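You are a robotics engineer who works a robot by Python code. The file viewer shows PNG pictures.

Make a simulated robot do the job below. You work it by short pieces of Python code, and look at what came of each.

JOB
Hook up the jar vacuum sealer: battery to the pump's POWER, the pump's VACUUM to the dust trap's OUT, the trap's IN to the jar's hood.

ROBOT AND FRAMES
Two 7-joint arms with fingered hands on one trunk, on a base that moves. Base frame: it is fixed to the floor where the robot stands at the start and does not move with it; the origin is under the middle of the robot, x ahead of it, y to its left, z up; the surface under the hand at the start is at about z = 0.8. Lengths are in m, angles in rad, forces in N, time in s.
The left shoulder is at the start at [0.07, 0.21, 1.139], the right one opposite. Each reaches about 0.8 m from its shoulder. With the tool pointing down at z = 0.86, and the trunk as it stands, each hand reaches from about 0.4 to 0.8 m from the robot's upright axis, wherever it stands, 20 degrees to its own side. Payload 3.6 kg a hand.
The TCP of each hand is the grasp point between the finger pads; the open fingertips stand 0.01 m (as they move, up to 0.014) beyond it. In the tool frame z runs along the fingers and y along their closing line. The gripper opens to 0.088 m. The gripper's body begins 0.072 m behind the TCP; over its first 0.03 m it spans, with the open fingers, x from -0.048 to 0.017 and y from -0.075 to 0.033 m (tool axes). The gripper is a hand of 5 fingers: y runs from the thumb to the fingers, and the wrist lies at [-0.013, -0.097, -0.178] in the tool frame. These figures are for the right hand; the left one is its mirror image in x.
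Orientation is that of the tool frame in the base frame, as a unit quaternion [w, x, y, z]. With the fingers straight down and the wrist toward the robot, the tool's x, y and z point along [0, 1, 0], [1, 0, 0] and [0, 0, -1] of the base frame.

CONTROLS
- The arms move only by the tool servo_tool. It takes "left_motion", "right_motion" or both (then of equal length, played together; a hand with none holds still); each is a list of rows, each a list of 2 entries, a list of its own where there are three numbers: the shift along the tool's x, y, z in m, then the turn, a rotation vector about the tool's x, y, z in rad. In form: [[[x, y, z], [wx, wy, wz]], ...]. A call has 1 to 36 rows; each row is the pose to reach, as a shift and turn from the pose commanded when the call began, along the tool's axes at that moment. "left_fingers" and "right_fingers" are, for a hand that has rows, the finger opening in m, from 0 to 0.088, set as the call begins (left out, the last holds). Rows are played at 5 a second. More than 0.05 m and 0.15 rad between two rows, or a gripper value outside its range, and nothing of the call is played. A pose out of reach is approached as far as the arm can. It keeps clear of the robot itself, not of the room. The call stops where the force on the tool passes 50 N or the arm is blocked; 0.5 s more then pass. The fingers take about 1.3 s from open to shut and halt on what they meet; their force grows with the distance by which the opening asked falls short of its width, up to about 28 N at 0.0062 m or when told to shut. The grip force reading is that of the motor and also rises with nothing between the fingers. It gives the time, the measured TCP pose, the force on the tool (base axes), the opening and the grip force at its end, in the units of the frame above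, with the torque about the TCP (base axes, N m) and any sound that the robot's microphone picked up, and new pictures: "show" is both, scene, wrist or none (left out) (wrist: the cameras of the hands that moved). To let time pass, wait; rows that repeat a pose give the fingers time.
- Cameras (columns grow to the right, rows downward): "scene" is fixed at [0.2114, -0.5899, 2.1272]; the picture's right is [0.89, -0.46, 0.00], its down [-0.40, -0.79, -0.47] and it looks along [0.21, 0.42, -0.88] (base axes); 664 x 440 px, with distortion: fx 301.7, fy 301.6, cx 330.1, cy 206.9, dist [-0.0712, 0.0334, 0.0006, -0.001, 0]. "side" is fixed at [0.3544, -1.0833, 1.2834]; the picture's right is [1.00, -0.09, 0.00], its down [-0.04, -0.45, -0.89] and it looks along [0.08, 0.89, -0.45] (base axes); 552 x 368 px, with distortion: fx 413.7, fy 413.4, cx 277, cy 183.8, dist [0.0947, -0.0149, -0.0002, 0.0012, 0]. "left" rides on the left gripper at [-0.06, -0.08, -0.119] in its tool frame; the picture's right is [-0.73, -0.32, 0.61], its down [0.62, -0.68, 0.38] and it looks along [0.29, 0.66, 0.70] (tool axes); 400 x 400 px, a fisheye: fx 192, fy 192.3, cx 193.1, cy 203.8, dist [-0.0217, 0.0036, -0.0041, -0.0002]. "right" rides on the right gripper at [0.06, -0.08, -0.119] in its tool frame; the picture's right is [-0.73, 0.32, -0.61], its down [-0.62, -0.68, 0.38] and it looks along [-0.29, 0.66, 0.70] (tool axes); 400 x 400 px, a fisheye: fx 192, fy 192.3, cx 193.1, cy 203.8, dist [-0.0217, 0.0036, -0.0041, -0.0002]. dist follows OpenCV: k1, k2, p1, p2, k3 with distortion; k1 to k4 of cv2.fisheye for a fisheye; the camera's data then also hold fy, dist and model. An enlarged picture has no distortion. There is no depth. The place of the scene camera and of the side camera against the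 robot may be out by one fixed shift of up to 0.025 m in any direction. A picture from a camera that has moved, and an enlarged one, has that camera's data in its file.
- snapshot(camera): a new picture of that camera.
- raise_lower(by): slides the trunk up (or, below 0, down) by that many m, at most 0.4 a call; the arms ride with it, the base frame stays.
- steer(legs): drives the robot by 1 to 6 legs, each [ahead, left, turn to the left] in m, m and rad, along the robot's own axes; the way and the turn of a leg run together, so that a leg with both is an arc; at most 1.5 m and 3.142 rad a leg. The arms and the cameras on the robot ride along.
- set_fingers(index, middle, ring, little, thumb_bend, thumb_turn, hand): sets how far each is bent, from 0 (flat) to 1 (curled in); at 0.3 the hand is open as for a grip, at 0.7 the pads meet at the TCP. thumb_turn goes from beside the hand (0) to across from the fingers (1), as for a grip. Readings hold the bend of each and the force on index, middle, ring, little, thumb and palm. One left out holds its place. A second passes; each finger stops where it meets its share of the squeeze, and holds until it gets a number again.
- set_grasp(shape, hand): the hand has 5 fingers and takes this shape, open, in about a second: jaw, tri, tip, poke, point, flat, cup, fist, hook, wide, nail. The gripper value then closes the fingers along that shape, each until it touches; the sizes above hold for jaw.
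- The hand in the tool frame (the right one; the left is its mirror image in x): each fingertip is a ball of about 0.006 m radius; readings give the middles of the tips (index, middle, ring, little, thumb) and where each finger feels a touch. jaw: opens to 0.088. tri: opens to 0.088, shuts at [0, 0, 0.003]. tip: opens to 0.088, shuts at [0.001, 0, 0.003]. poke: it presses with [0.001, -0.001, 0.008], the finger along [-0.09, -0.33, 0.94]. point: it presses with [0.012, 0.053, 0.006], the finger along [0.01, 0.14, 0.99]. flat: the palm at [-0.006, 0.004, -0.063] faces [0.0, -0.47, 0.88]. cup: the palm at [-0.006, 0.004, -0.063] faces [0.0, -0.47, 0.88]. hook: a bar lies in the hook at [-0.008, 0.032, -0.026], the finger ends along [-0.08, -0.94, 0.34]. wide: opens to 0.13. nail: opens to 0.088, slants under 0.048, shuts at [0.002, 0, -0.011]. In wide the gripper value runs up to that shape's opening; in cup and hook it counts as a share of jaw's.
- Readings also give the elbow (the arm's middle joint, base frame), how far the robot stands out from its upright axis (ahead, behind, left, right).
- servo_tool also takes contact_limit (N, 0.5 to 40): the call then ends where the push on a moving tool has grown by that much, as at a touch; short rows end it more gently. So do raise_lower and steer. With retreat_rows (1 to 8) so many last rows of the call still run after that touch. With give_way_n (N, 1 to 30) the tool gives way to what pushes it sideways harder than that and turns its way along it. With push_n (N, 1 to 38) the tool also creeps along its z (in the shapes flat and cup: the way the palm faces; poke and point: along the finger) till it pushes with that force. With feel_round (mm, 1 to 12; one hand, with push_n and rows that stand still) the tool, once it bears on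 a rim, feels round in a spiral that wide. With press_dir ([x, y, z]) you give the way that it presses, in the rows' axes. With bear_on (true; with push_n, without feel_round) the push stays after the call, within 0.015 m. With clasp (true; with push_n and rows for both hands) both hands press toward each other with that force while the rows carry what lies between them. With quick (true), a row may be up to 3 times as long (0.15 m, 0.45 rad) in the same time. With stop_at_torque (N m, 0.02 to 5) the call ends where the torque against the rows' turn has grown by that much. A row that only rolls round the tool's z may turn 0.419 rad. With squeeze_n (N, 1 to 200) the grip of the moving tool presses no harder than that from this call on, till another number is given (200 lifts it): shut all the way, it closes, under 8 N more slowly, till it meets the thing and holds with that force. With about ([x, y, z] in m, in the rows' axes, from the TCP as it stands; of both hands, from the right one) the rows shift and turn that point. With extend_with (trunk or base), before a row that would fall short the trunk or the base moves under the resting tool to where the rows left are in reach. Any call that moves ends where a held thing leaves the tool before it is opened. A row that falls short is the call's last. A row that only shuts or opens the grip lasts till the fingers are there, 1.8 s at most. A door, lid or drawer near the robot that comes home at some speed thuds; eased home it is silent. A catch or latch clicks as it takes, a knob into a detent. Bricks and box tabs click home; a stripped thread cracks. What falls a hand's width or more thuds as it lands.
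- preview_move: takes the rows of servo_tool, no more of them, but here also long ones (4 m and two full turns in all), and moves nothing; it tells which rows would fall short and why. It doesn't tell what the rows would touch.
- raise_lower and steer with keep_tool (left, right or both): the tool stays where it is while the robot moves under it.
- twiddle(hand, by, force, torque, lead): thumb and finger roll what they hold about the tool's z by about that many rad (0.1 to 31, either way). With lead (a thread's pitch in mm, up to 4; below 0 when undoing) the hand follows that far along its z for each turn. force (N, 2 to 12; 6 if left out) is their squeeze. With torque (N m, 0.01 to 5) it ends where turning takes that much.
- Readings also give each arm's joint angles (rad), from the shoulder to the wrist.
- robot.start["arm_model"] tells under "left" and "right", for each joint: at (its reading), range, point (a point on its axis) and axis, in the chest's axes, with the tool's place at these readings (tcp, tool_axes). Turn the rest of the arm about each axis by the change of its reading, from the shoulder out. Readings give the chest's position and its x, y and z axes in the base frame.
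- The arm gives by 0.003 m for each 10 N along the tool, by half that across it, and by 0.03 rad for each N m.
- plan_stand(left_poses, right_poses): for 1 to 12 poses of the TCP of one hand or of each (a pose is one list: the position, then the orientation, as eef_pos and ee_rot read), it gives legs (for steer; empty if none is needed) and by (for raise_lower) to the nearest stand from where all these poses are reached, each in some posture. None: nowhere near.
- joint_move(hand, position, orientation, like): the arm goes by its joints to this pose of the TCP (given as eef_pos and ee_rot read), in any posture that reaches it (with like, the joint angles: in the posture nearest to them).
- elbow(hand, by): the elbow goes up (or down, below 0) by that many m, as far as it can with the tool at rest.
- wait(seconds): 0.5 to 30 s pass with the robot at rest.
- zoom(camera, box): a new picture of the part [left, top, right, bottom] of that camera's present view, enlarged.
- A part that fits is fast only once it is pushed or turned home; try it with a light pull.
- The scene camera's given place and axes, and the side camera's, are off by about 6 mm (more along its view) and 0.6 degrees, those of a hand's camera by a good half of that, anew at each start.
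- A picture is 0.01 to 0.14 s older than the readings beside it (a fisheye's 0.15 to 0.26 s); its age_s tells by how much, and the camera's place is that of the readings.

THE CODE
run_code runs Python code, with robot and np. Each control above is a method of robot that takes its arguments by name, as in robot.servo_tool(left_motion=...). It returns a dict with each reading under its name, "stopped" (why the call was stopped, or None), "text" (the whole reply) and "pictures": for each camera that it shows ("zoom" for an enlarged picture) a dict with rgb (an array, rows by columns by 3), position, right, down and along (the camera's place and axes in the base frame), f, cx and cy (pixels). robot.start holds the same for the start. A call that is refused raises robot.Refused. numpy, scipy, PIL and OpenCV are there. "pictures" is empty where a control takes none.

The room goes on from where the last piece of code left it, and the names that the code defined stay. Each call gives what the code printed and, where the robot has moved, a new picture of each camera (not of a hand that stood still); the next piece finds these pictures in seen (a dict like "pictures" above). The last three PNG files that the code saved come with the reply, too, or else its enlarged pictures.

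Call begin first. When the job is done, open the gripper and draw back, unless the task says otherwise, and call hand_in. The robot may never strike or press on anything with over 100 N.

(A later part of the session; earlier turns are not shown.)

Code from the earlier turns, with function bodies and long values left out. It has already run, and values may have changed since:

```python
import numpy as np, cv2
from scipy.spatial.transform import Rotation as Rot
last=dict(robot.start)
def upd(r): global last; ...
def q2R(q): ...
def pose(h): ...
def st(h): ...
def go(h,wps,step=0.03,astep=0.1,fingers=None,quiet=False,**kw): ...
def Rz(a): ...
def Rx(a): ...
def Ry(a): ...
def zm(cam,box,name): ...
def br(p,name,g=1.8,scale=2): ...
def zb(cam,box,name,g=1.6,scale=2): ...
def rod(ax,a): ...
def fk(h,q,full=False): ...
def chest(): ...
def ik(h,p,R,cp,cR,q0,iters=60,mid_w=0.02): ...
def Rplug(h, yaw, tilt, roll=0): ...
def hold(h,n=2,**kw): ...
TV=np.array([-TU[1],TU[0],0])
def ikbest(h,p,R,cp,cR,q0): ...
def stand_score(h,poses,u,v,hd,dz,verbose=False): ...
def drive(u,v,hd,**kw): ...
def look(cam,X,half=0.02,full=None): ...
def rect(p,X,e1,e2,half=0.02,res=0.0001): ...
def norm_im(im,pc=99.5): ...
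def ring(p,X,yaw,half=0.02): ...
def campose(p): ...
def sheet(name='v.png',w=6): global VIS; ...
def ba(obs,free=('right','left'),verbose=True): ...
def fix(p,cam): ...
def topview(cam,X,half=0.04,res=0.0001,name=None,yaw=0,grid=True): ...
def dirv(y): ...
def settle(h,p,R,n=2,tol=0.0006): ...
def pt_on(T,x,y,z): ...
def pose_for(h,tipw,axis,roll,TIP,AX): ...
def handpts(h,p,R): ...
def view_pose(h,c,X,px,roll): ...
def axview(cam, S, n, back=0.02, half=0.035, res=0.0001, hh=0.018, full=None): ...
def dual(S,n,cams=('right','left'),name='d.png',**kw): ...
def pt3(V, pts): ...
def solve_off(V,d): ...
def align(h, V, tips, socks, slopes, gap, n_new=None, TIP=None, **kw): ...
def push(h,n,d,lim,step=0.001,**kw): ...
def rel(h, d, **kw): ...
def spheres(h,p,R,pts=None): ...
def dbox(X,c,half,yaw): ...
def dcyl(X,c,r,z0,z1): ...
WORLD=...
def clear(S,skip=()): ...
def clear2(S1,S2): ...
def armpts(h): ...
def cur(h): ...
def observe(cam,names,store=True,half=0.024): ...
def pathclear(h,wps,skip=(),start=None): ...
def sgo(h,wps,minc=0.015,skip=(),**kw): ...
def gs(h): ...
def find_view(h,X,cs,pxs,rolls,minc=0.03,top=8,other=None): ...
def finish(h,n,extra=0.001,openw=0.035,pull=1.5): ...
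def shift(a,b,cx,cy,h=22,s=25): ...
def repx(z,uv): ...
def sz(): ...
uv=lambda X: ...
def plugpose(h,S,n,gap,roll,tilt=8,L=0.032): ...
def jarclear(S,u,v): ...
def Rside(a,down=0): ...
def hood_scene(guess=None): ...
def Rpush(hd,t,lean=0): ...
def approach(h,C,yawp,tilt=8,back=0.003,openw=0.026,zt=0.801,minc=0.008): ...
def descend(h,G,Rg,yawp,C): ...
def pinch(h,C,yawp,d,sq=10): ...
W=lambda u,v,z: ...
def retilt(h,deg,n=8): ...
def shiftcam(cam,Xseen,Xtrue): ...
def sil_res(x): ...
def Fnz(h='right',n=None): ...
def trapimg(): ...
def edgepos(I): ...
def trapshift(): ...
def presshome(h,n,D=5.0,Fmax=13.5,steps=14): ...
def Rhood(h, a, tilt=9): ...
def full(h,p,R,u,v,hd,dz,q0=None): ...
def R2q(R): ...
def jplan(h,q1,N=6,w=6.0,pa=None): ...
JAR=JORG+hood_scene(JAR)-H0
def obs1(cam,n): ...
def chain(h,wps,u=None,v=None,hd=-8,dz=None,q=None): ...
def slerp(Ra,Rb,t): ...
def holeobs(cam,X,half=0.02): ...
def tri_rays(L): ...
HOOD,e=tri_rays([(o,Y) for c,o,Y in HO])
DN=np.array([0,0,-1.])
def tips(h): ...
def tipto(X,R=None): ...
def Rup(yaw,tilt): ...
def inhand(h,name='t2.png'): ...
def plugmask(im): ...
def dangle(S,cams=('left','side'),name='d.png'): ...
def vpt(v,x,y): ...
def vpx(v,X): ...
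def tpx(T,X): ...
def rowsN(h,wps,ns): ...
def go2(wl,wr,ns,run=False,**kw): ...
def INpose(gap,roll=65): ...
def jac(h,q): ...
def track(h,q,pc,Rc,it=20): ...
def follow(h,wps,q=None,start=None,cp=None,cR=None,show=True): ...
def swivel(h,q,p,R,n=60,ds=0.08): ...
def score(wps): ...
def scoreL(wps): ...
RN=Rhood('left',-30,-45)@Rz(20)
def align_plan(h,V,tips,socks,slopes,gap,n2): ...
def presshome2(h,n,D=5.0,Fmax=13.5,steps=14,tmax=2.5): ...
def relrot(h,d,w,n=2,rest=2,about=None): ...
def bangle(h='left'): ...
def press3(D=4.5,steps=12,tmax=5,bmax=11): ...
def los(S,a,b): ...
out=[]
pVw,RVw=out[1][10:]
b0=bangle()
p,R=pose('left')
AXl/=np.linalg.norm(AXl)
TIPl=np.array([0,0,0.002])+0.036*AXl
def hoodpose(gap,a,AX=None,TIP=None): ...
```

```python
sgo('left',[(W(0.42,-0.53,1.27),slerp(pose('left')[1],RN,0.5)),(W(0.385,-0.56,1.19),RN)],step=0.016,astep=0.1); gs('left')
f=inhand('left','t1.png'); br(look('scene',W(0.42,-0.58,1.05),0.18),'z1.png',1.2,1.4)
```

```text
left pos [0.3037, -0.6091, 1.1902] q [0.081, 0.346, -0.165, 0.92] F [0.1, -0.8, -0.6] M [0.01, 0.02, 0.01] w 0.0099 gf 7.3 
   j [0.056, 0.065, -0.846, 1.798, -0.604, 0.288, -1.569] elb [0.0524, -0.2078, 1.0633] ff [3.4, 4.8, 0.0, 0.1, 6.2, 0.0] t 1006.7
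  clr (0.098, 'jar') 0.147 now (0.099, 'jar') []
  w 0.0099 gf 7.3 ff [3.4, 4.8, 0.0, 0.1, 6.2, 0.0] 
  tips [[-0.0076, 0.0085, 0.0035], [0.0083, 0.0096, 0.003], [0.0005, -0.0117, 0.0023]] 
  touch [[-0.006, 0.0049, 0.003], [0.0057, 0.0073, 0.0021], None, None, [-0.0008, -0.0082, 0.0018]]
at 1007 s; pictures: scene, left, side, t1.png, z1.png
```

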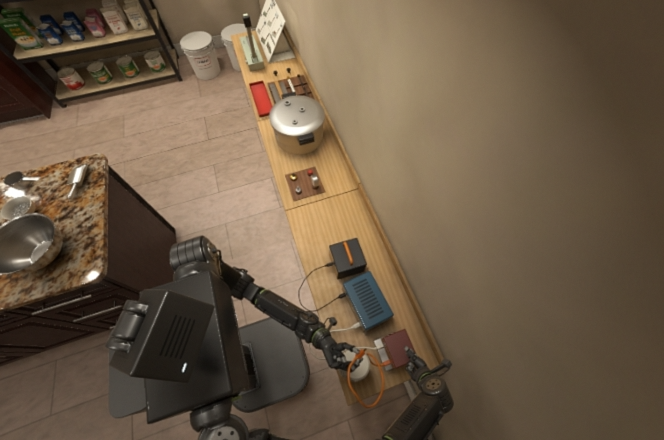

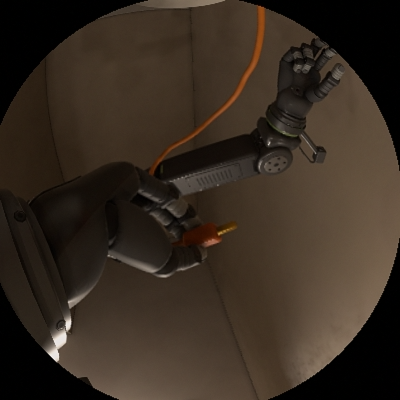

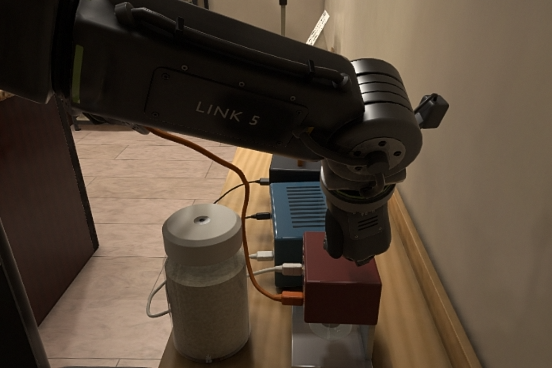

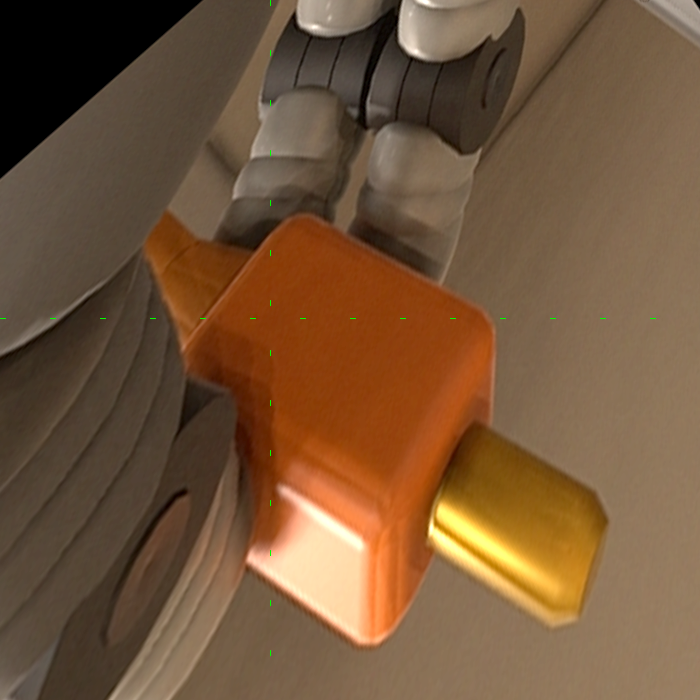

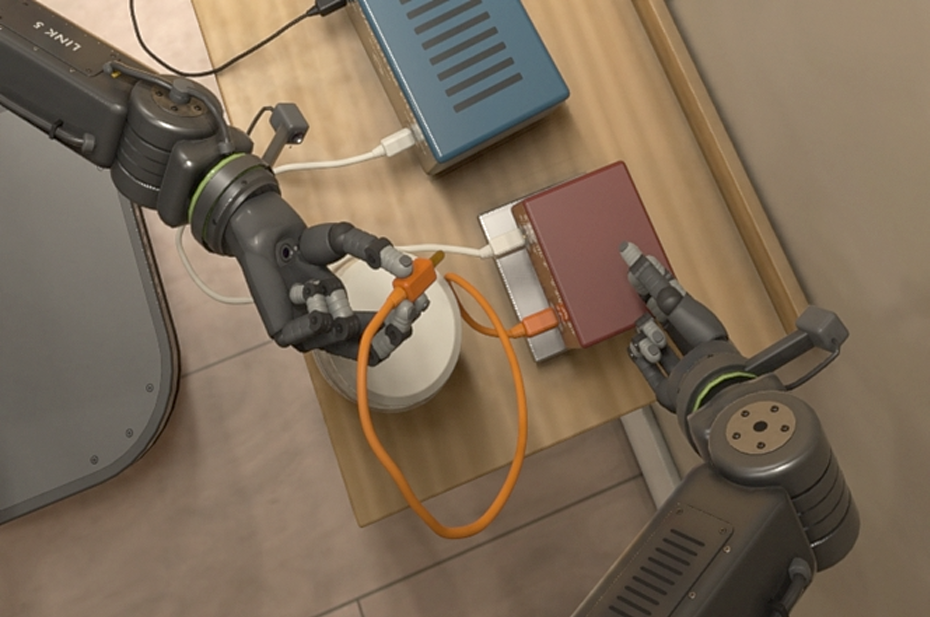

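```python
pH,RHh=hoodpose(0.02,-35)
sgo('left',[(W(0.385,-0.58,1.13),slerp(RN,RHh,0.6)),(pH+[0,0,0.03],RHh),(pH,RHh)],step=0.016,astep=0.1); gs('left'); upd(robot.wait(seconds=0.5))
V=dual(HOOD,DN,cams=('left','side','right'),half=0.045,back=0.03)
br(look('scene',W(0.42,-0.62,1.0),0.16),'z1.png',1.2,1.4)
```

```text
left pos [0.3031, -0.6287, 1.0505] q [0.261, 0.781, -0.171, 0.541] F [-0.8, 0.0, -0.2] M [0.02, 0.01, -0.01] w 0.0096 gf 8.0 
   j [0.394, 0.278, -1.201, 1.761, 0.168, -0.168, -0.916] elb [0.1467, -0.1612, 1.0958] ff [3.3, 4.5, 0.1, 0.1, 5.9, 0.1] t 1010.3
  clr (0.038, 'jar') 0.145 now (0.038, 'jar') []
  w 0.0096 gf 8.0 ff [3.3, 4.5, 0.1, 0.1, 5.9, 0.1] 
  tips [[-0.0076, 0.0085, 0.0035], [0.0079, 0.009, 0.0027], [0.0005, -0.0117, 0.0023]] 
  touch [[-0.0061, 0.0051, 0.0031], [0.0061, 0.007, 0.003], None, None, [-0.001, -0.0077, 0.0023]]
e2 [0.8959 0.4443 0.    ] socket px 750 179
e2 [-0.9933 -0.1152 -0.    ] socket px 750 179
e2 [-0.4435 -0.8963 -0.    ] socket px 750 179
at 1011 s; pictures: scene, left, side, d.png, z1.png
```

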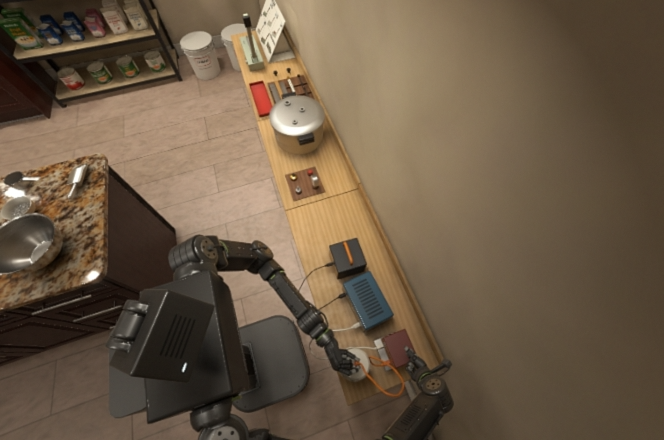

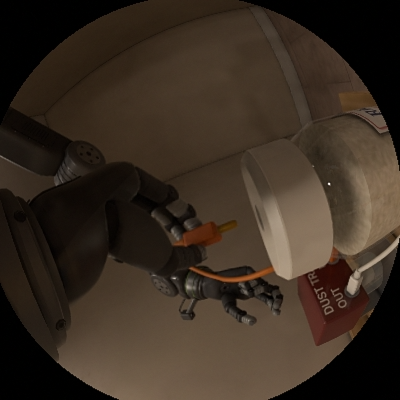

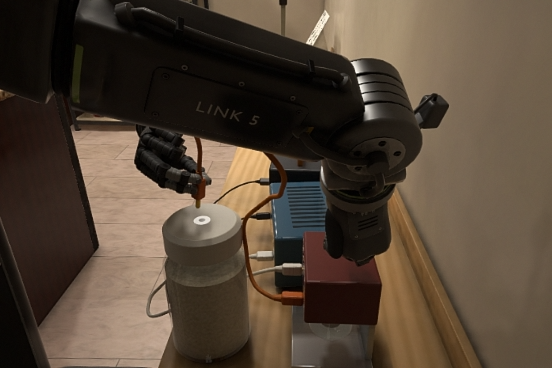

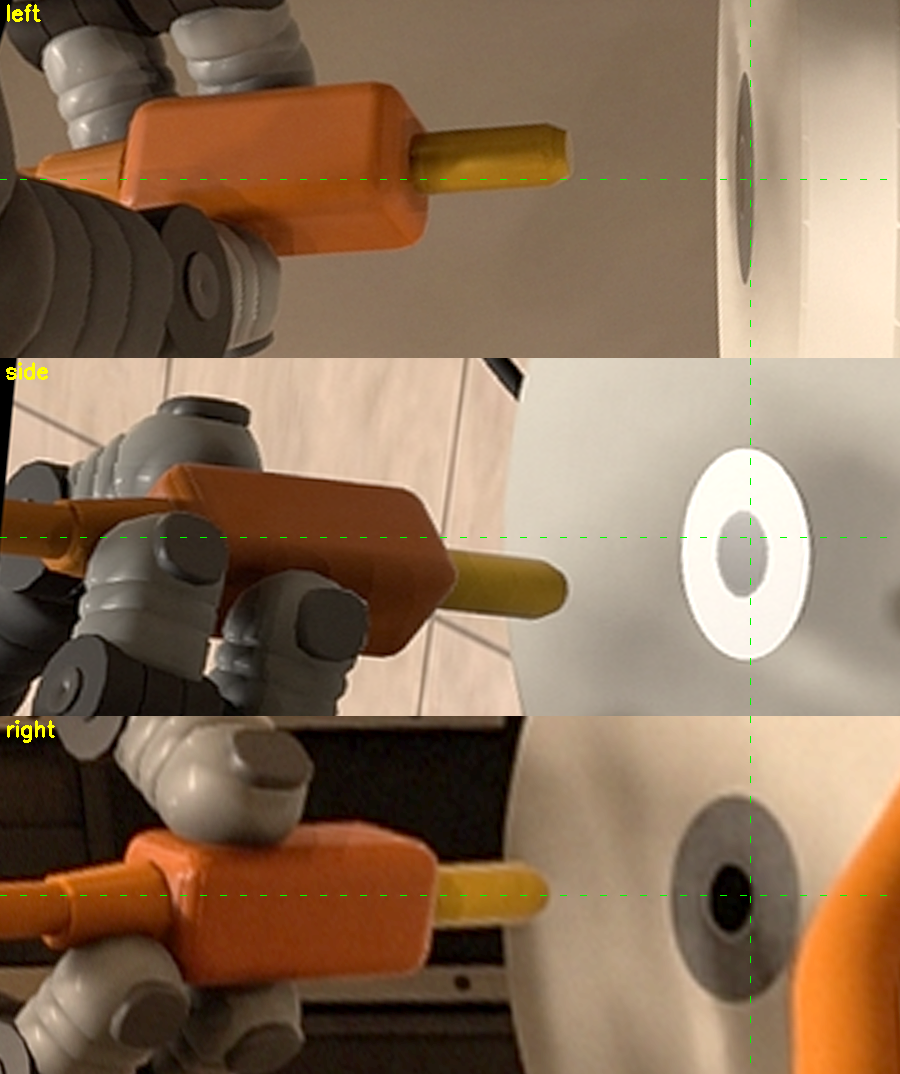

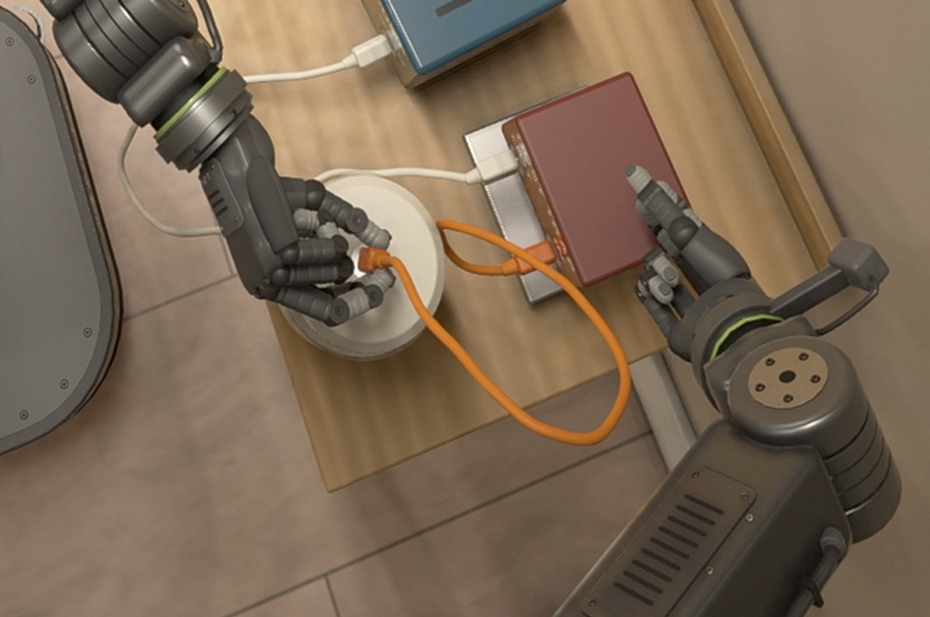

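```python
def align3(h,V,tips,socks,slopes,gap,**kw):
    n=V[0]['n']; T=pt3(V,tips); S=pt3(V,socks)
    A=np.array([v['e2'] for v in V]+[n*100]); d=np.linalg.lstsq(A,np.r_[slopes,0],rcond=None)[0]; a=n+d; a/=np.linalg.norm(a)
    p,R=pose(h); v=np.cross(a,n); dR=Rot.from_rotvec(v).as_matrix(); tipT=R.T@(T-p); R2_=dR@R; p2=S-gap*n-R2_@tipT
    print('off',S-T,'tilt deg',np.degrees(d),'res',(A[:-1]@d-slopes).round(3),'tipT',tipT,'axT',R.T@a,clear(spheres(h,p2,R2_)))
    go(h,(p2,R2_),step=0.006,astep=0.05,quiet=True,**kw); upd(robot.wait(seconds=0.5)); return p2,R2_
align3('left',V,[(568,152),(556,590),(537,891)],[(745,178),(744,554),(733,899)],np.array([-0.058,0.095,-0.025]),0.004)
V=dual(HOOD,DN,cams=('left','side','right'),half=0.04,back=0.024); gs('left')
```

```text
off [ 0.004  -0.0027 -0.0172] tilt deg [-5.9972  4.574   0.    ] res [-0. -0. -0.] tipT [-0.0374 -0.0076  0.0078] axT [-0.9621 -0.2275  0.1507] (0.021, 'jar')
e2 [0.9069 0.4213 0.    ] socket px 640 179
e2 [-0.9933 -0.1152 -0.    ] socket px 640 179
e2 [-0.4435 -0.8963 -0.    ] socket px 640 179
  w 0.0096 gf 8.0 ff [3.3, 4.4, 0.1, 0.0, 5.9, 0.0] 
  tips [[-0.0076, 0.0085, 0.0035], [0.0079, 0.009, 0.0027], [0.0005, -0.0117, 0.0023]] 
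  touch [[-0.006, 0.0049, 0.0028], [0.0057, 0.0065, 0.003], None, None, [-0.0014, -0.0081, 0.0021]]
at 1012 s; pictures: scene, left, side, d.png
```

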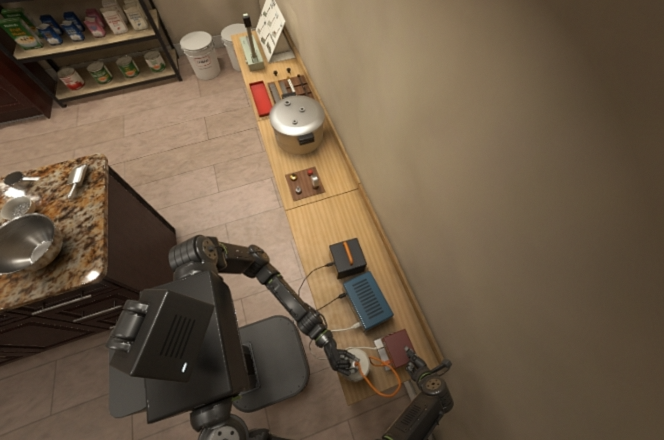

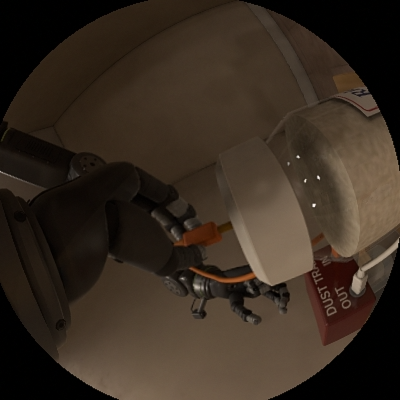

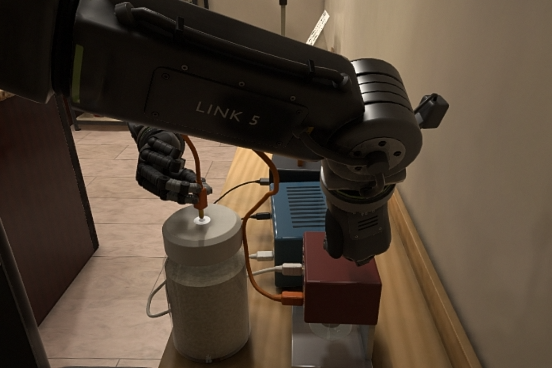

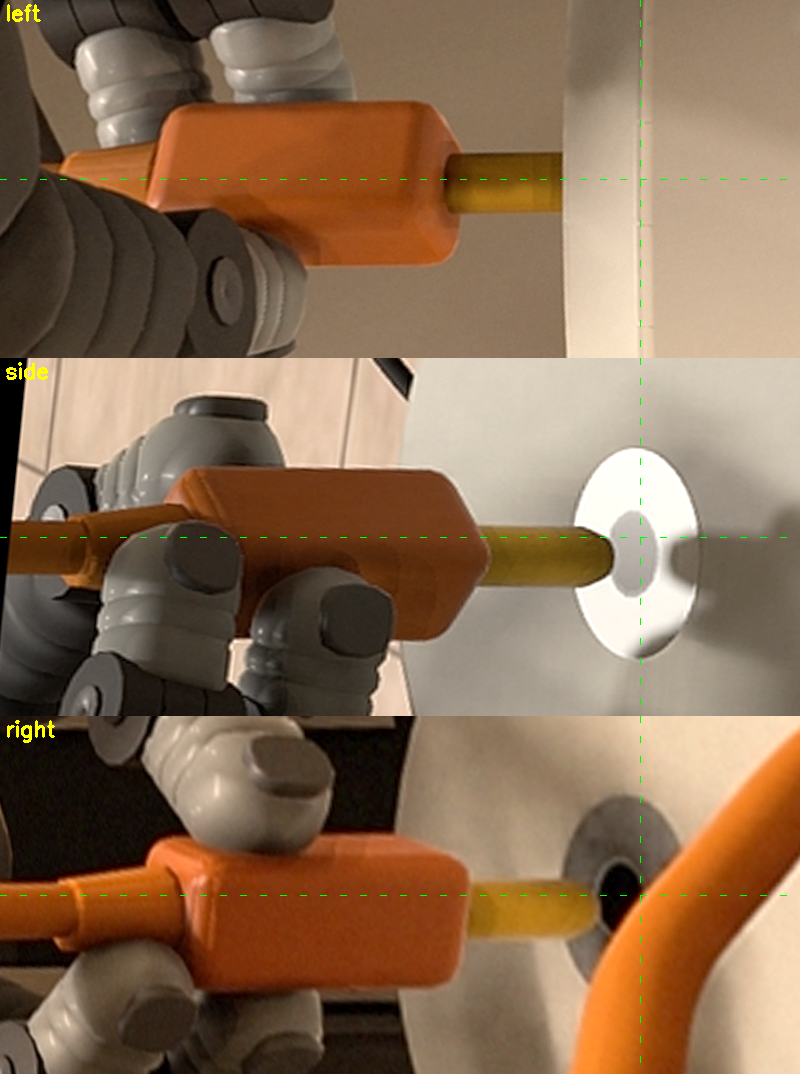

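```python
rel('left',np.array([0.0002,0.0008,-0.001]))
r=push('left',DN,0.011,3.0)
V=dual(HOOD,DN,cams=('left','side','right'),half=0.04,back=0.024); gs('left')
```

```text
rel moved [-0.0002 -0.001  -0.0021] F [0.5, 0.8, 0.2] None []
STOPPED stopped in row 11 (left hand): the force on the tool changed by as much as was asked; the commanded pose now lies on the row's line, as far along as the tool got
moved 0.0073 F [-1.1, -0.4, 0.7] Fn -0.7 M [0.0, -0.01, -0.01] gf 10.2 []
e2 [0.9109 0.4125 0.    ] socket px 640 179
e2 [-0.9933 -0.1152 -0.    ] socket px 640 179
e2 [-0.4435 -0.8963 -0.    ] socket px 640 179
  w 0.0103 gf 10.2 ff [4.9, 8.1, 0.0, 0.0, 8.9, 0.0] 
  tips [[-0.0076, 0.0085, 0.0035], [0.0071, 0.0088, 0.0028], [0.0005, -0.0113, 0.0019]] 
  touch [[-0.0067, 0.0053, 0.0031], [0.0054, 0.0069, 0.0026], None, None, [-0.0019, -0.0066, 0.0023]]
at 1016 s; pictures: scene, left, side, d.png
```

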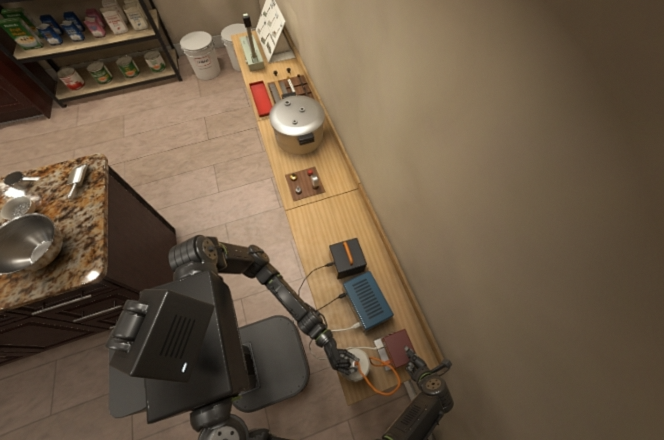

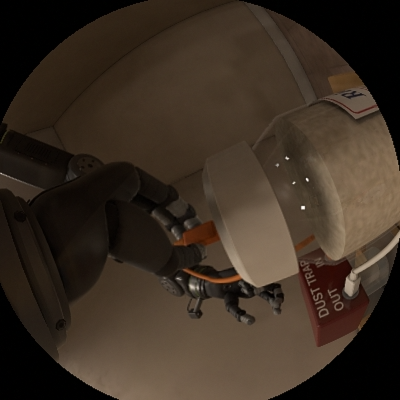

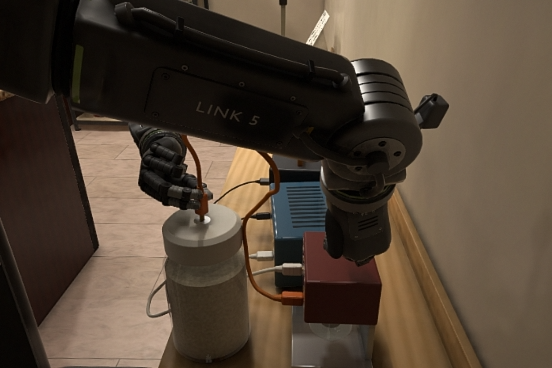

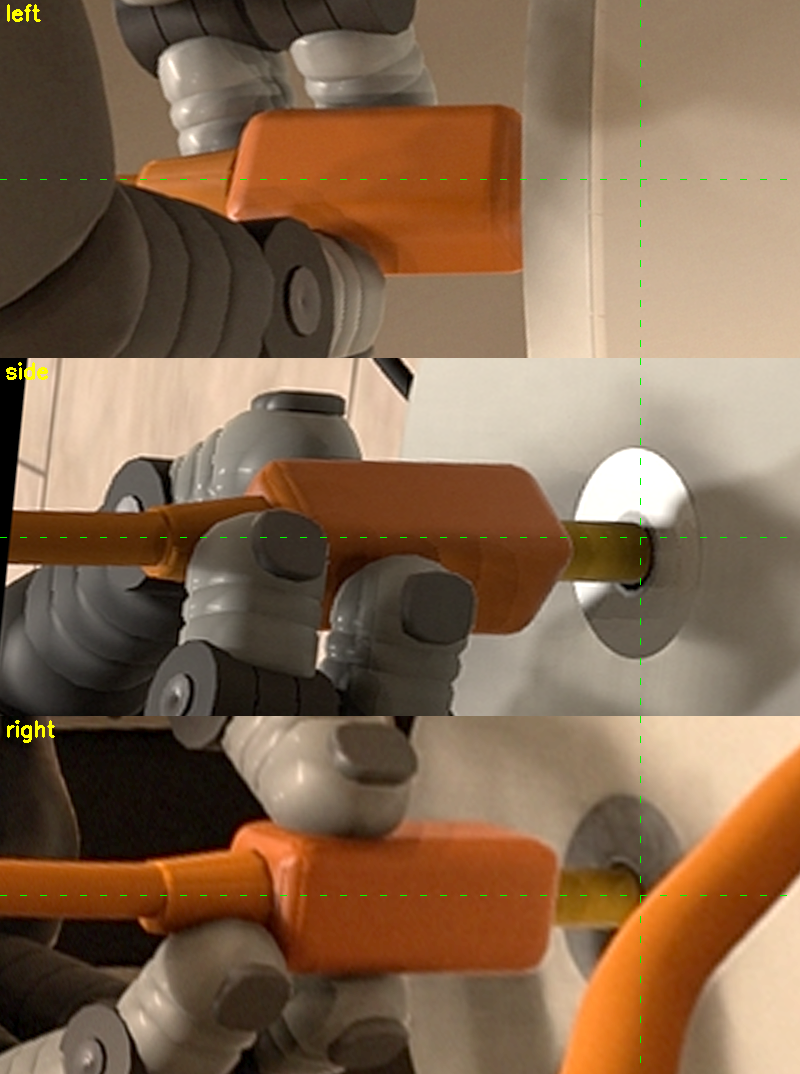

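```python
def pressdown(steps=14,Fmax=13.5,after=0,**kw):
    snapped=False
    for i in range(steps):
        F=np.array(last['left_force']); lat=np.clip(F[:2]*0.00025,-0.0006,0.0006)*(np.linalg.norm(F[:2])>1.0)
        r=rel('left',np.r_[lat,-(0.0015 if F[2]<6 else 0.001)],rest=2,step=0.002,**kw); kw={}
        print('     gf',last['left_gripper_force'],last['left_finger forces'])
        if 'snap' in r['text']: print('SNAP'); return True
        if r['stopped'] or last['left_force'][2]>Fmax: break
    return False
done=pressdown(steps=6,squeeze_n=16,fingers=0.0)
V=dual(HOOD,DN,cams=('left','side','right'),half=0.04,back=0.024); gs('left')
```

```text
rel moved [ 0.     -0.001  -0.0015] F [0.4, -0.2, 3.0] None []
     gf 15.8 [7.3, 9.6, 0.0, 0.1, 13.6, 0.1]
rel moved [-0.0009  0.0007 -0.0009] F [0.2, 0.1, 2.5] None []
     gf 15.7 [7.9, 9.8, 0.0, 0.1, 14.4, 0.1]
rel moved [ 0.0009 -0.0015 -0.0015] F [-0.1, -0.7, 2.1] None []
     gf 16.0 [8.1, 9.9, 0.0, 0.0, 14.2, 0.0]
rel moved [-0.0007  0.0012 -0.0021] F [-0.4, -0.8, 4.2] None []
     gf 15.6 [8.3, 10.2, 0.1, 0.0, 14.0, 0.1]
rel moved [-0.0009 -0.0011 -0.0005] F [-0.6, -1.0, 5.2] None []
     gf 16.0 [7.9, 11.2, 0.0, 0.1, 14.3, 0.0]
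rel moved [ 0.0002  0.0009 -0.0008] F [-0.4, -1.3, 6.8] None []
     gf 16.5 [7.7, 12.5, 0.0, 0.1, 14.1, 0.0]
e2 [0.904  0.4276 0.    ] socket px 640 179
e2 [-0.9933 -0.1152 -0.    ] socket px 640 179
e2 [-0.4377 -0.8991 -0.    ] socket px 640 179
  w 0.0076 gf 16.5 ff [7.7, 12.5, 0.0, 0.1, 14.1, 0.0] 
  tips [[-0.0067, 0.0078, 0.0028], [0.0079, 0.0092, 0.0025], [0.0018, -0.0107, 0.0017]] 
  touch [[-0.0063, 0.0046, 0.0025], [0.0068, 0.007, 0.0032], None, None, [0.001, -0.0075, 0.0026]]
at 1021 s; pictures: scene, left, side, d.png
```

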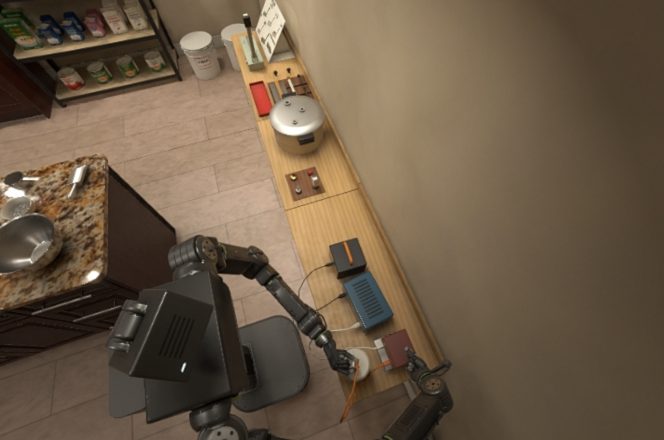

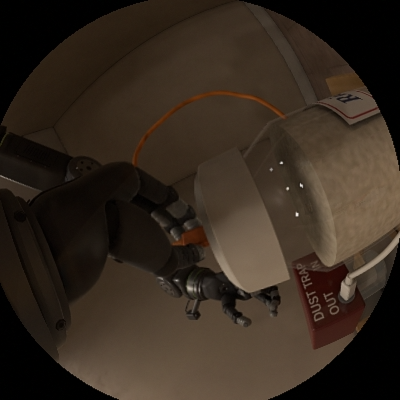

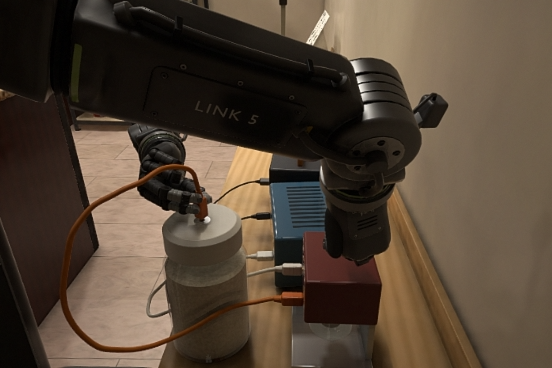

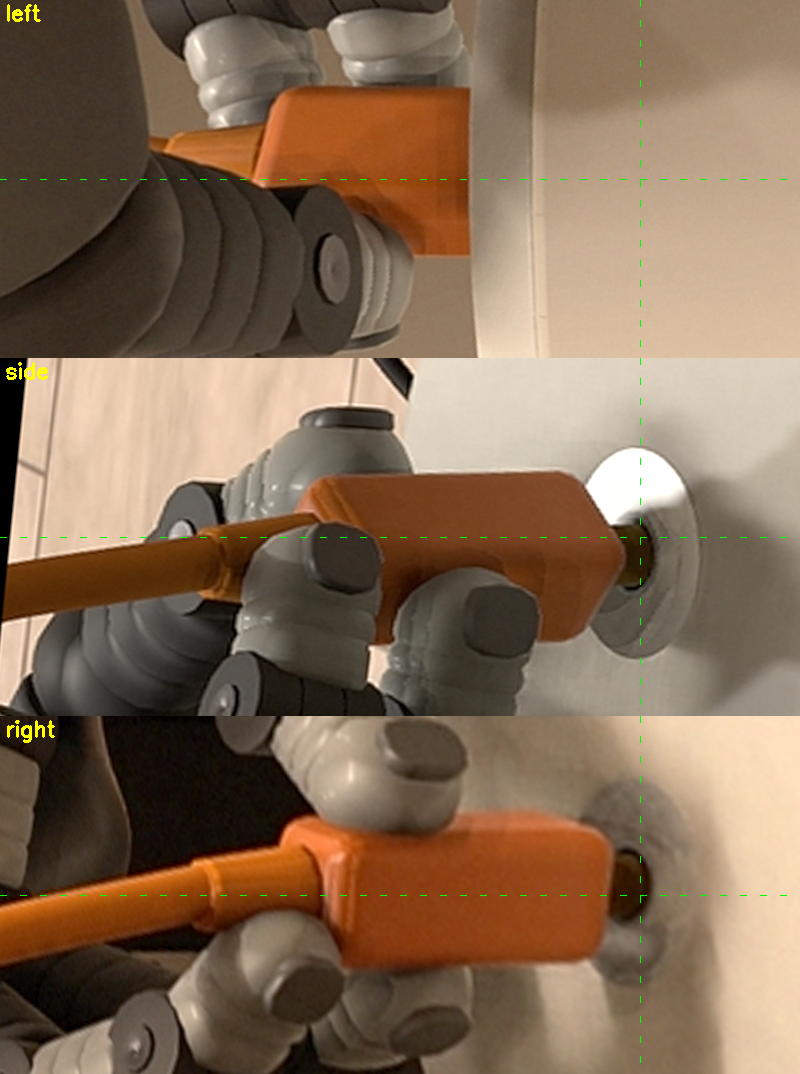

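```python
done=pressdown(steps=12,Fmax=14,squeeze_n=20)
if done: pressdown(steps=4,Fmax=11.5)
V=dual(HOOD,DN,cams=('left','side','right'),half=0.04,back=0.024); gs('left')
```

```text
rel moved [ 0.     -0.0004 -0.0001] F [-0.5, -1.5, 9.3] None []
     gf 20.1 [9.5, 16.0, 0.1, 0.1, 18.4, 0.0]
rel moved [ 0.0002  0.     -0.0004] F [-0.3, 0.0, 10.5] None []
     gf 20.0 [9.6, 18.5, 0.0, 0.0, 18.2, 0.1]
rel moved [-0.0002 -0.0004  0.0001] F [0.2, -0.2, 11.5] None []
     gf 20.5 [9.5, 19.5, 0.0, 0.0, 18.2, 0.1]
rel moved [-0.0001 -0.0001 -0.0005] F [-0.2, 0.0, 12.8] None []
     gf 19.5 [9.3, 20.8, 0.1, 0.0, 18.1, 0.0]
rel moved [-0.0014 -0.0009  0.0003] F [-0.1, 0.8, 14.4] None []
     gf 20.1 [9.5, 21.4, 0.1, 0.1, 18.5, 0.0]
e2 [0.9043 0.427  0.    ] socket px 640 179
e2 [-0.9933 -0.1152 -0.    ] socket px 640 179
e2 [-0.4427 -0.8967 -0.    ] socket px 640 179
  w 0.0067 gf 20.1 ff [9.5, 21.4, 0.1, 0.1, 18.5, 0.0] 
  tips [[-0.0058, 0.0081, 0.0035], [0.0079, 0.0092, 0.0025], [0.0018, -0.0095, 0.0022]] 
  touch [[-0.0063, 0.0062, 0.0037], [0.0064, 0.0065, 0.0033], None, None, [0.0014, -0.0064, 0.0018]]
at 1025 s; pictures: scene, side, d.png
```

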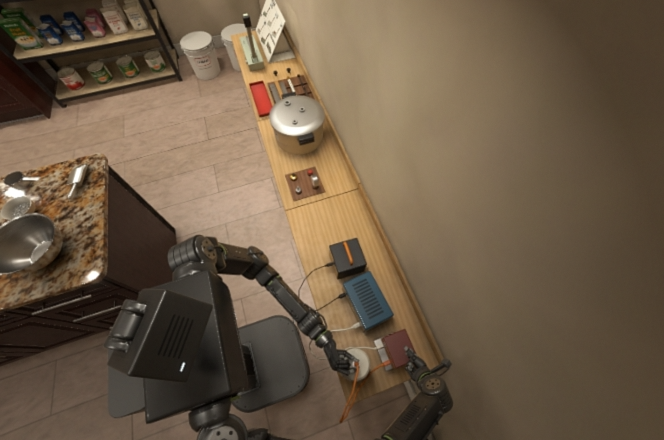

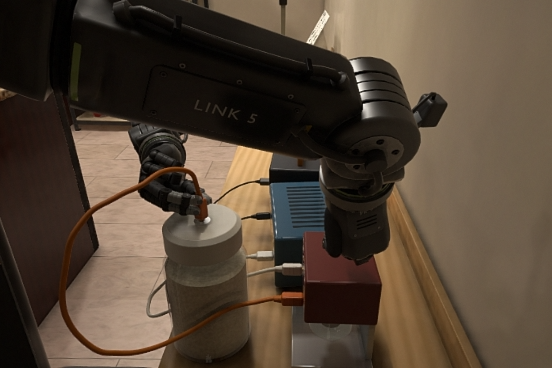

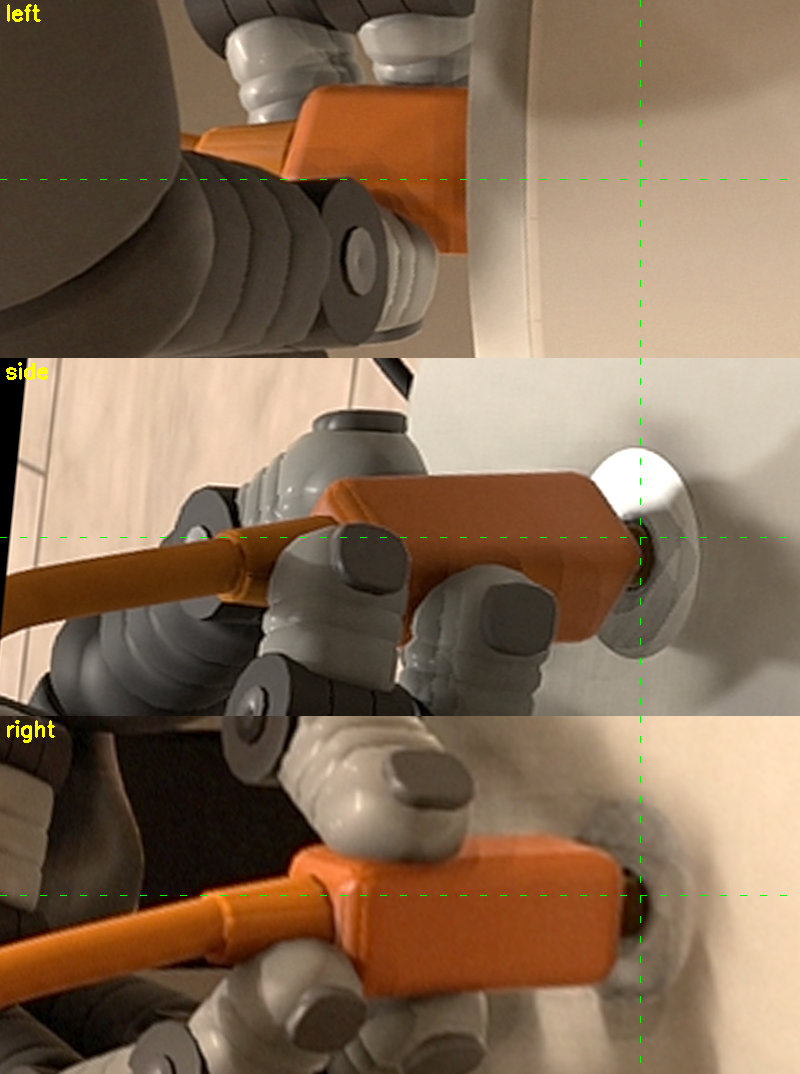

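```python
lat=np.array([0.48,0.88,0])
for i in range(5):
    r=rel('left',0.0007*lat,rest=3)
    if 'snap' in r['text']: print('SNAP'); break
    if np.array(last['left_mean force'])@lat<-2.0: break
V=dual(HOOD,DN,cams=('left','side','right'),half=0.04,back=0.024); gs('left')
```

```text
rel moved [ 0.0016  0.0004 -0.0043] F [-0.5, 0.3, 9.0] None ['heard: snap']
SNAP
e2 [0.9053 0.4248 0.    ] socket px 640 179
e2 [-0.9933 -0.1152 -0.    ] socket px 640 179
e2 [-0.4434 -0.8963 -0.    ] socket px 640 179
  w 0.0066 gf 19.9 ff [9.8, 17.7, 0.0, 0.0, 18.3, 0.0] 
  tips [[-0.0058, 0.0081, 0.0035], [0.0079, 0.0092, 0.0025], [0.0018, -0.0095, 0.0022]] 
  touch [[-0.0051, 0.006, 0.0035], [0.0072, 0.0074, 0.0033], None, None, [0.0005, -0.0073, 0.0023]]
at 1026 s; pictures: scene, side, d.png
```

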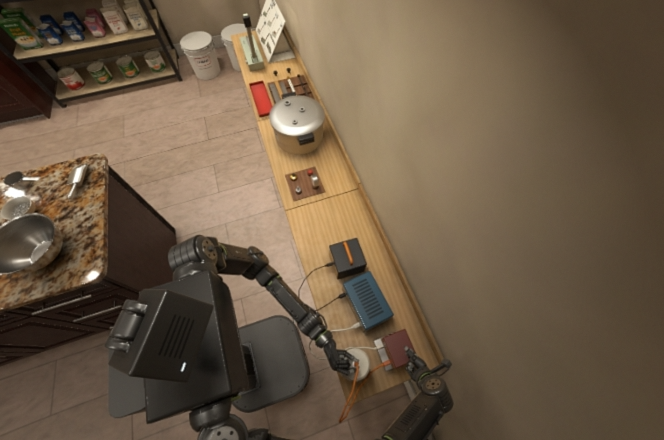

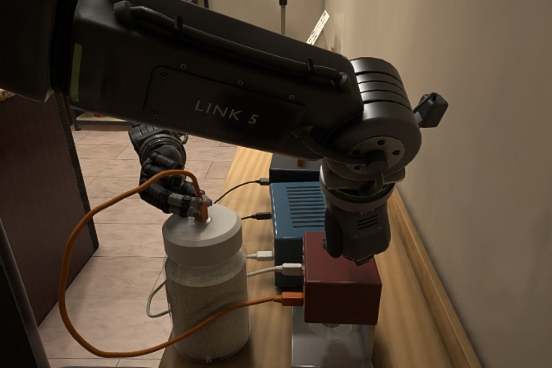

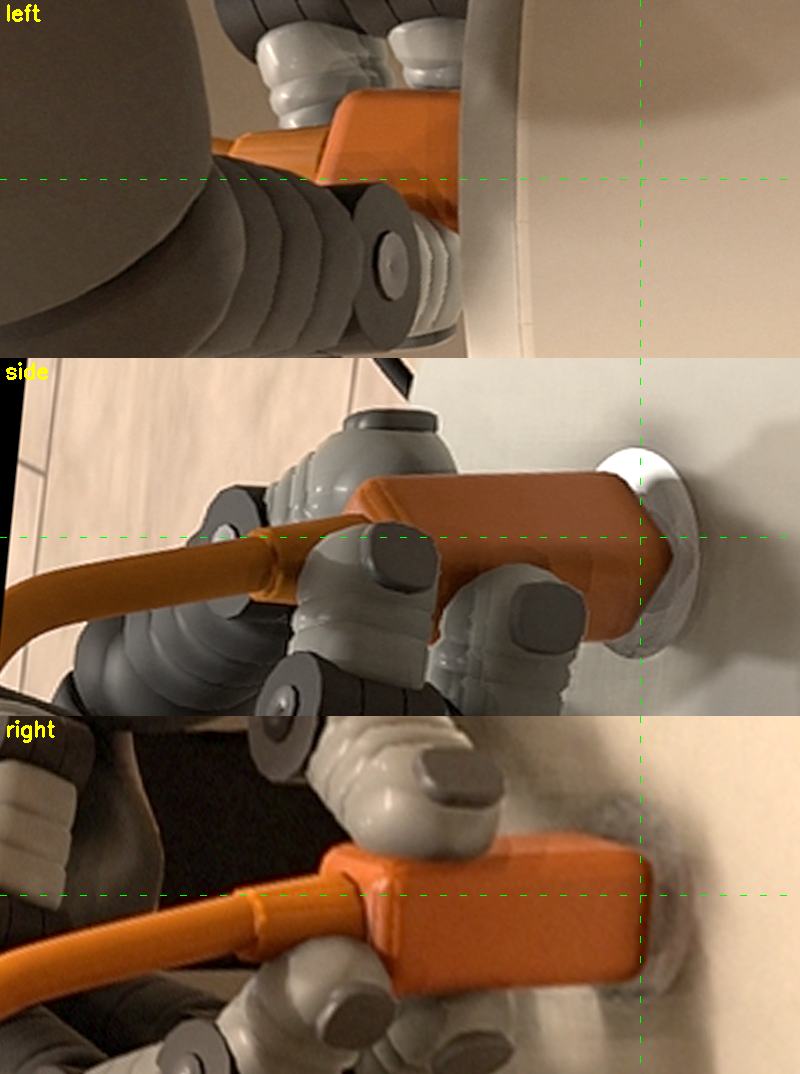

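```python
pressdown(steps=4,Fmax=13)
V=dual(HOOD,DN,cams=('side',),half=0.04,back=0.024,name='a.png')
for i in range(14):
    F=np.array(last['left_force'])
    if F[2]<-1.5: break
    rel('left',np.r_[np.clip(F[:2]*0.00025,-0.0006,0.0006)*(np.linalg.norm(F[:2])>1.2),0.002 if F[2]>4 else 0.0008],rest=2,step=0.002)
print('pull',last['left_force'])
rel('left',0.0008*DN)
hold('left',5,fingers=0.034)
V=dual(HOOD,DN,cams=('side','right'),half=0.04,back=0.024); gs('left'); st('left')
```

```text
rel moved [ 0.      0.     -0.0004] F [-0.3, 1.0, 9.8] None []
     gf 20.2 [9.6, 18.3, 0.0, 0.1, 17.9, 0.0]
rel moved [0.0001 0.0001 0.0008] F [-1.3, 0.1, 12.2] None []
     gf 19.8 [9.4, 20.4, 0.1, 0.1, 18.0, 0.0]
rel moved [-0.0003  0.0002 -0.0003] F [1.6, -0.3, 14.1] None []
     gf 20.5 [9.1, 22.1, 0.1, 0.1, 17.8, 0.0]
e2 [-0.9933 -0.1152 -0.    ] socket px 640 179
rel moved [ 0.0004 -0.0001  0.0002] F [-1.6, 0.9, 9.5] None []
rel moved [-0.0007  0.0002  0.001 ] F [0.6, -0.1, 10.3] None []
rel moved [-0.0002  0.0011  0.0016] F [-0.5, -0.6, 8.0] None []
rel moved [0.     0.     0.0001] F [-0.8, -0.4, 4.6] None []
rel moved [-0.0005 -0.0001  0.    ] F [-0.5, -0.6, -1.4] None []
rel moved [ 0.0001 -0.0012  0.001 ] F [-0.8, 0.0, -2.4] None []
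pull [-0.8, 0.0, -2.4]
rel moved [ 0.0006  0.0007 -0.0014] F [-0.4, 2.7, -4.2] None []
e2 [-0.9933 -0.1152 -0.    ] socket px 640 179
e2 [-0.4405 -0.8977 -0.    ] socket px 640 179
  w 0.0342 gf 0.1 ff [0.0, 0.1, 0.0, 0.1, 0.1, 0.0] 
  tips [[-0.0075, 0.0231, 0.0027], [0.0078, 0.0226, 0.0043], [-0.0001, -0.0236, 0.0031]] 
  touch [[-0.004, 0.0049, 0.0042], [0.0056, 0.0036, 0.0032], None, None, [-0.0011, -0.0092, 0.0028]]
left pos [0.3028, -0.63, 1.0183] q [0.282, 0.742, -0.165, 0.585] F [-0.3, 0.7, 0.4] M [0.04, 0.0, 0.0] w 0.0342 gf 0.1 
   j [0.316, 0.243, -1.176, 1.599, 0.072, 0.084, -0.981] elb [0.1244, -0.1709, 1.0821] ff [0.0, 0.1, 0.0, 0.1, 0.1, 0.0] t 1036.5
at 1037 s; pictures: scene, left, side, a.png, d.png
```

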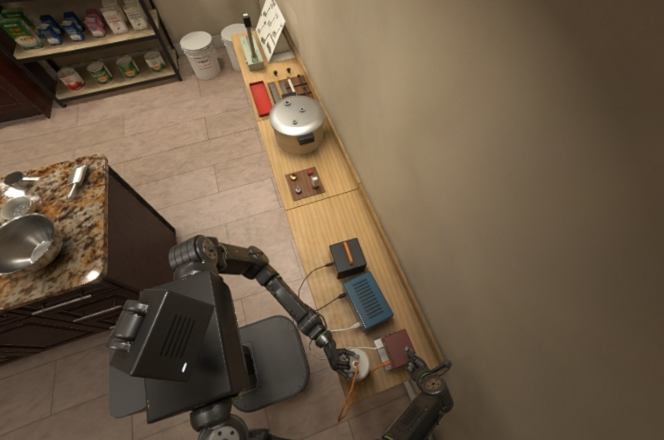

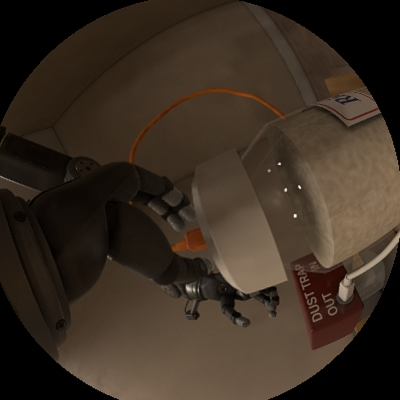

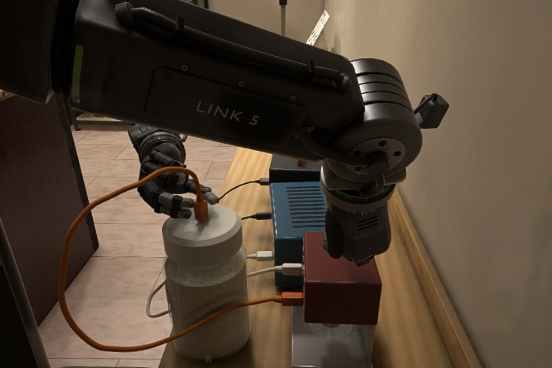

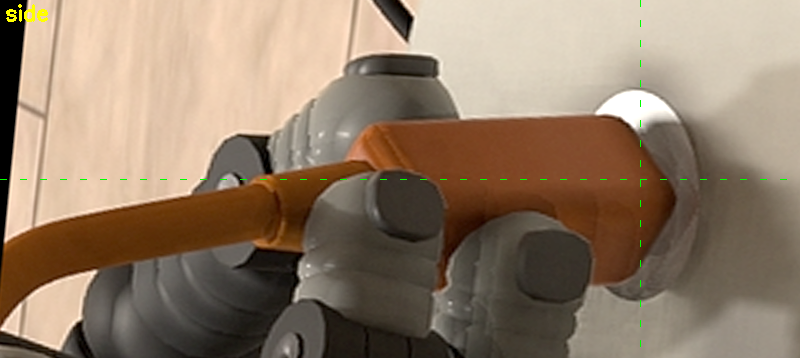

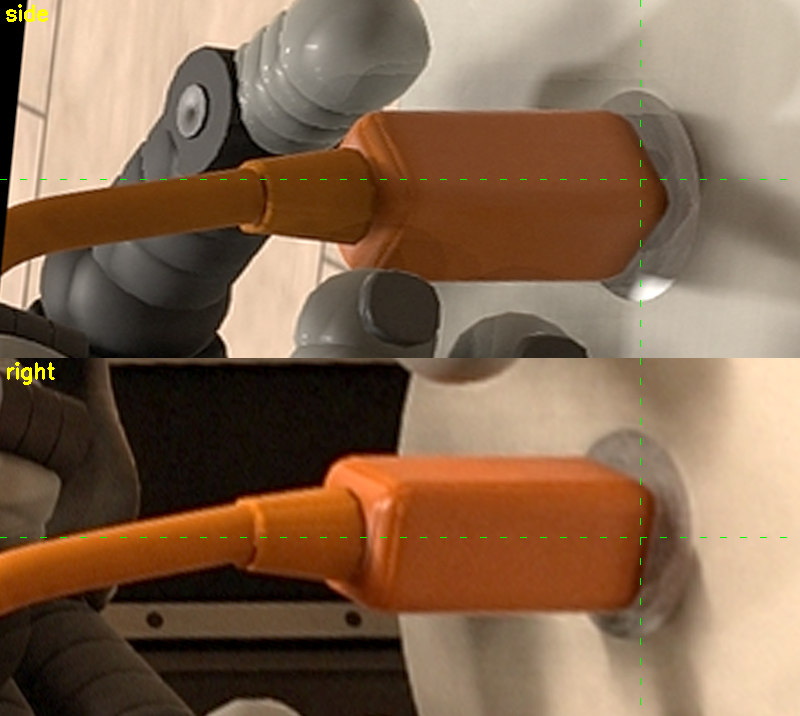

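```python
WORLD['jar']=lambda X:np.minimum(dcyl(X,JAR[:2],0.056,0.8,0.955),dcyl(X,JAR[:2],0.0505,0.8,0.9945))
p,R=pose('left'); az=np.degrees(np.arctan2(R[1,2],R[0,2])); print(az)
R2=Rhood('left',az,13); p2=HOOD+[0,0,0.0185]-0.002*R2[:,2]; print(p2-p,clear(spheres('left',p2,R2)))
go('left',(p2,R2),step=0.002,astep=0.04,contact_limit=4); upd(robot.wait(seconds=0.5))
V=dual(HOOD,DN,cams=('left','side','right'),half=0.04,back=0.024); gs('left')
```

```text
-38.27343445597264
[ 0.0005  0.0003 -0.0055] (0.004, 'jar')
left pos [0.3037, -0.6296, 1.0136] q [0.204, 0.738, -0.251, 0.592] F [0.3, -0.8, -0.2] M [0.04, 0.02, 0.01] w 0.0342 gf 0.1 
   j [0.445, 0.283, -1.292, 1.676, 0.059, -0.154, -0.988] elb [0.1579, -0.1633, 1.1009] ff [0.0, 0.0, 0.0, 0.1, 0.0, 0.0] t 1038.6
e2 [0.943  0.3329 0.    ] socket px 640 179
e2 [-0.9933 -0.1152 -0.    ] socket px 640 179
e2 [-0.4404 -0.8978 -0.    ] socket px 640 179
  w 0.0342 gf 0.1 ff [0.1, 0.1, 0.1, 0.0, 0.1, 0.0] 
  tips [[-0.0075, 0.0231, 0.0027], [0.0078, 0.0226, 0.0043], [-0.0001, -0.0236, 0.0031]] 
  touch [[-0.004, 0.0049, 0.0042], [0.0056, 0.0036, 0.0032], None, None, [-0.0011, -0.0092, 0.0028]]
at 1039 s; pictures: scene, left, side, d.png
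```

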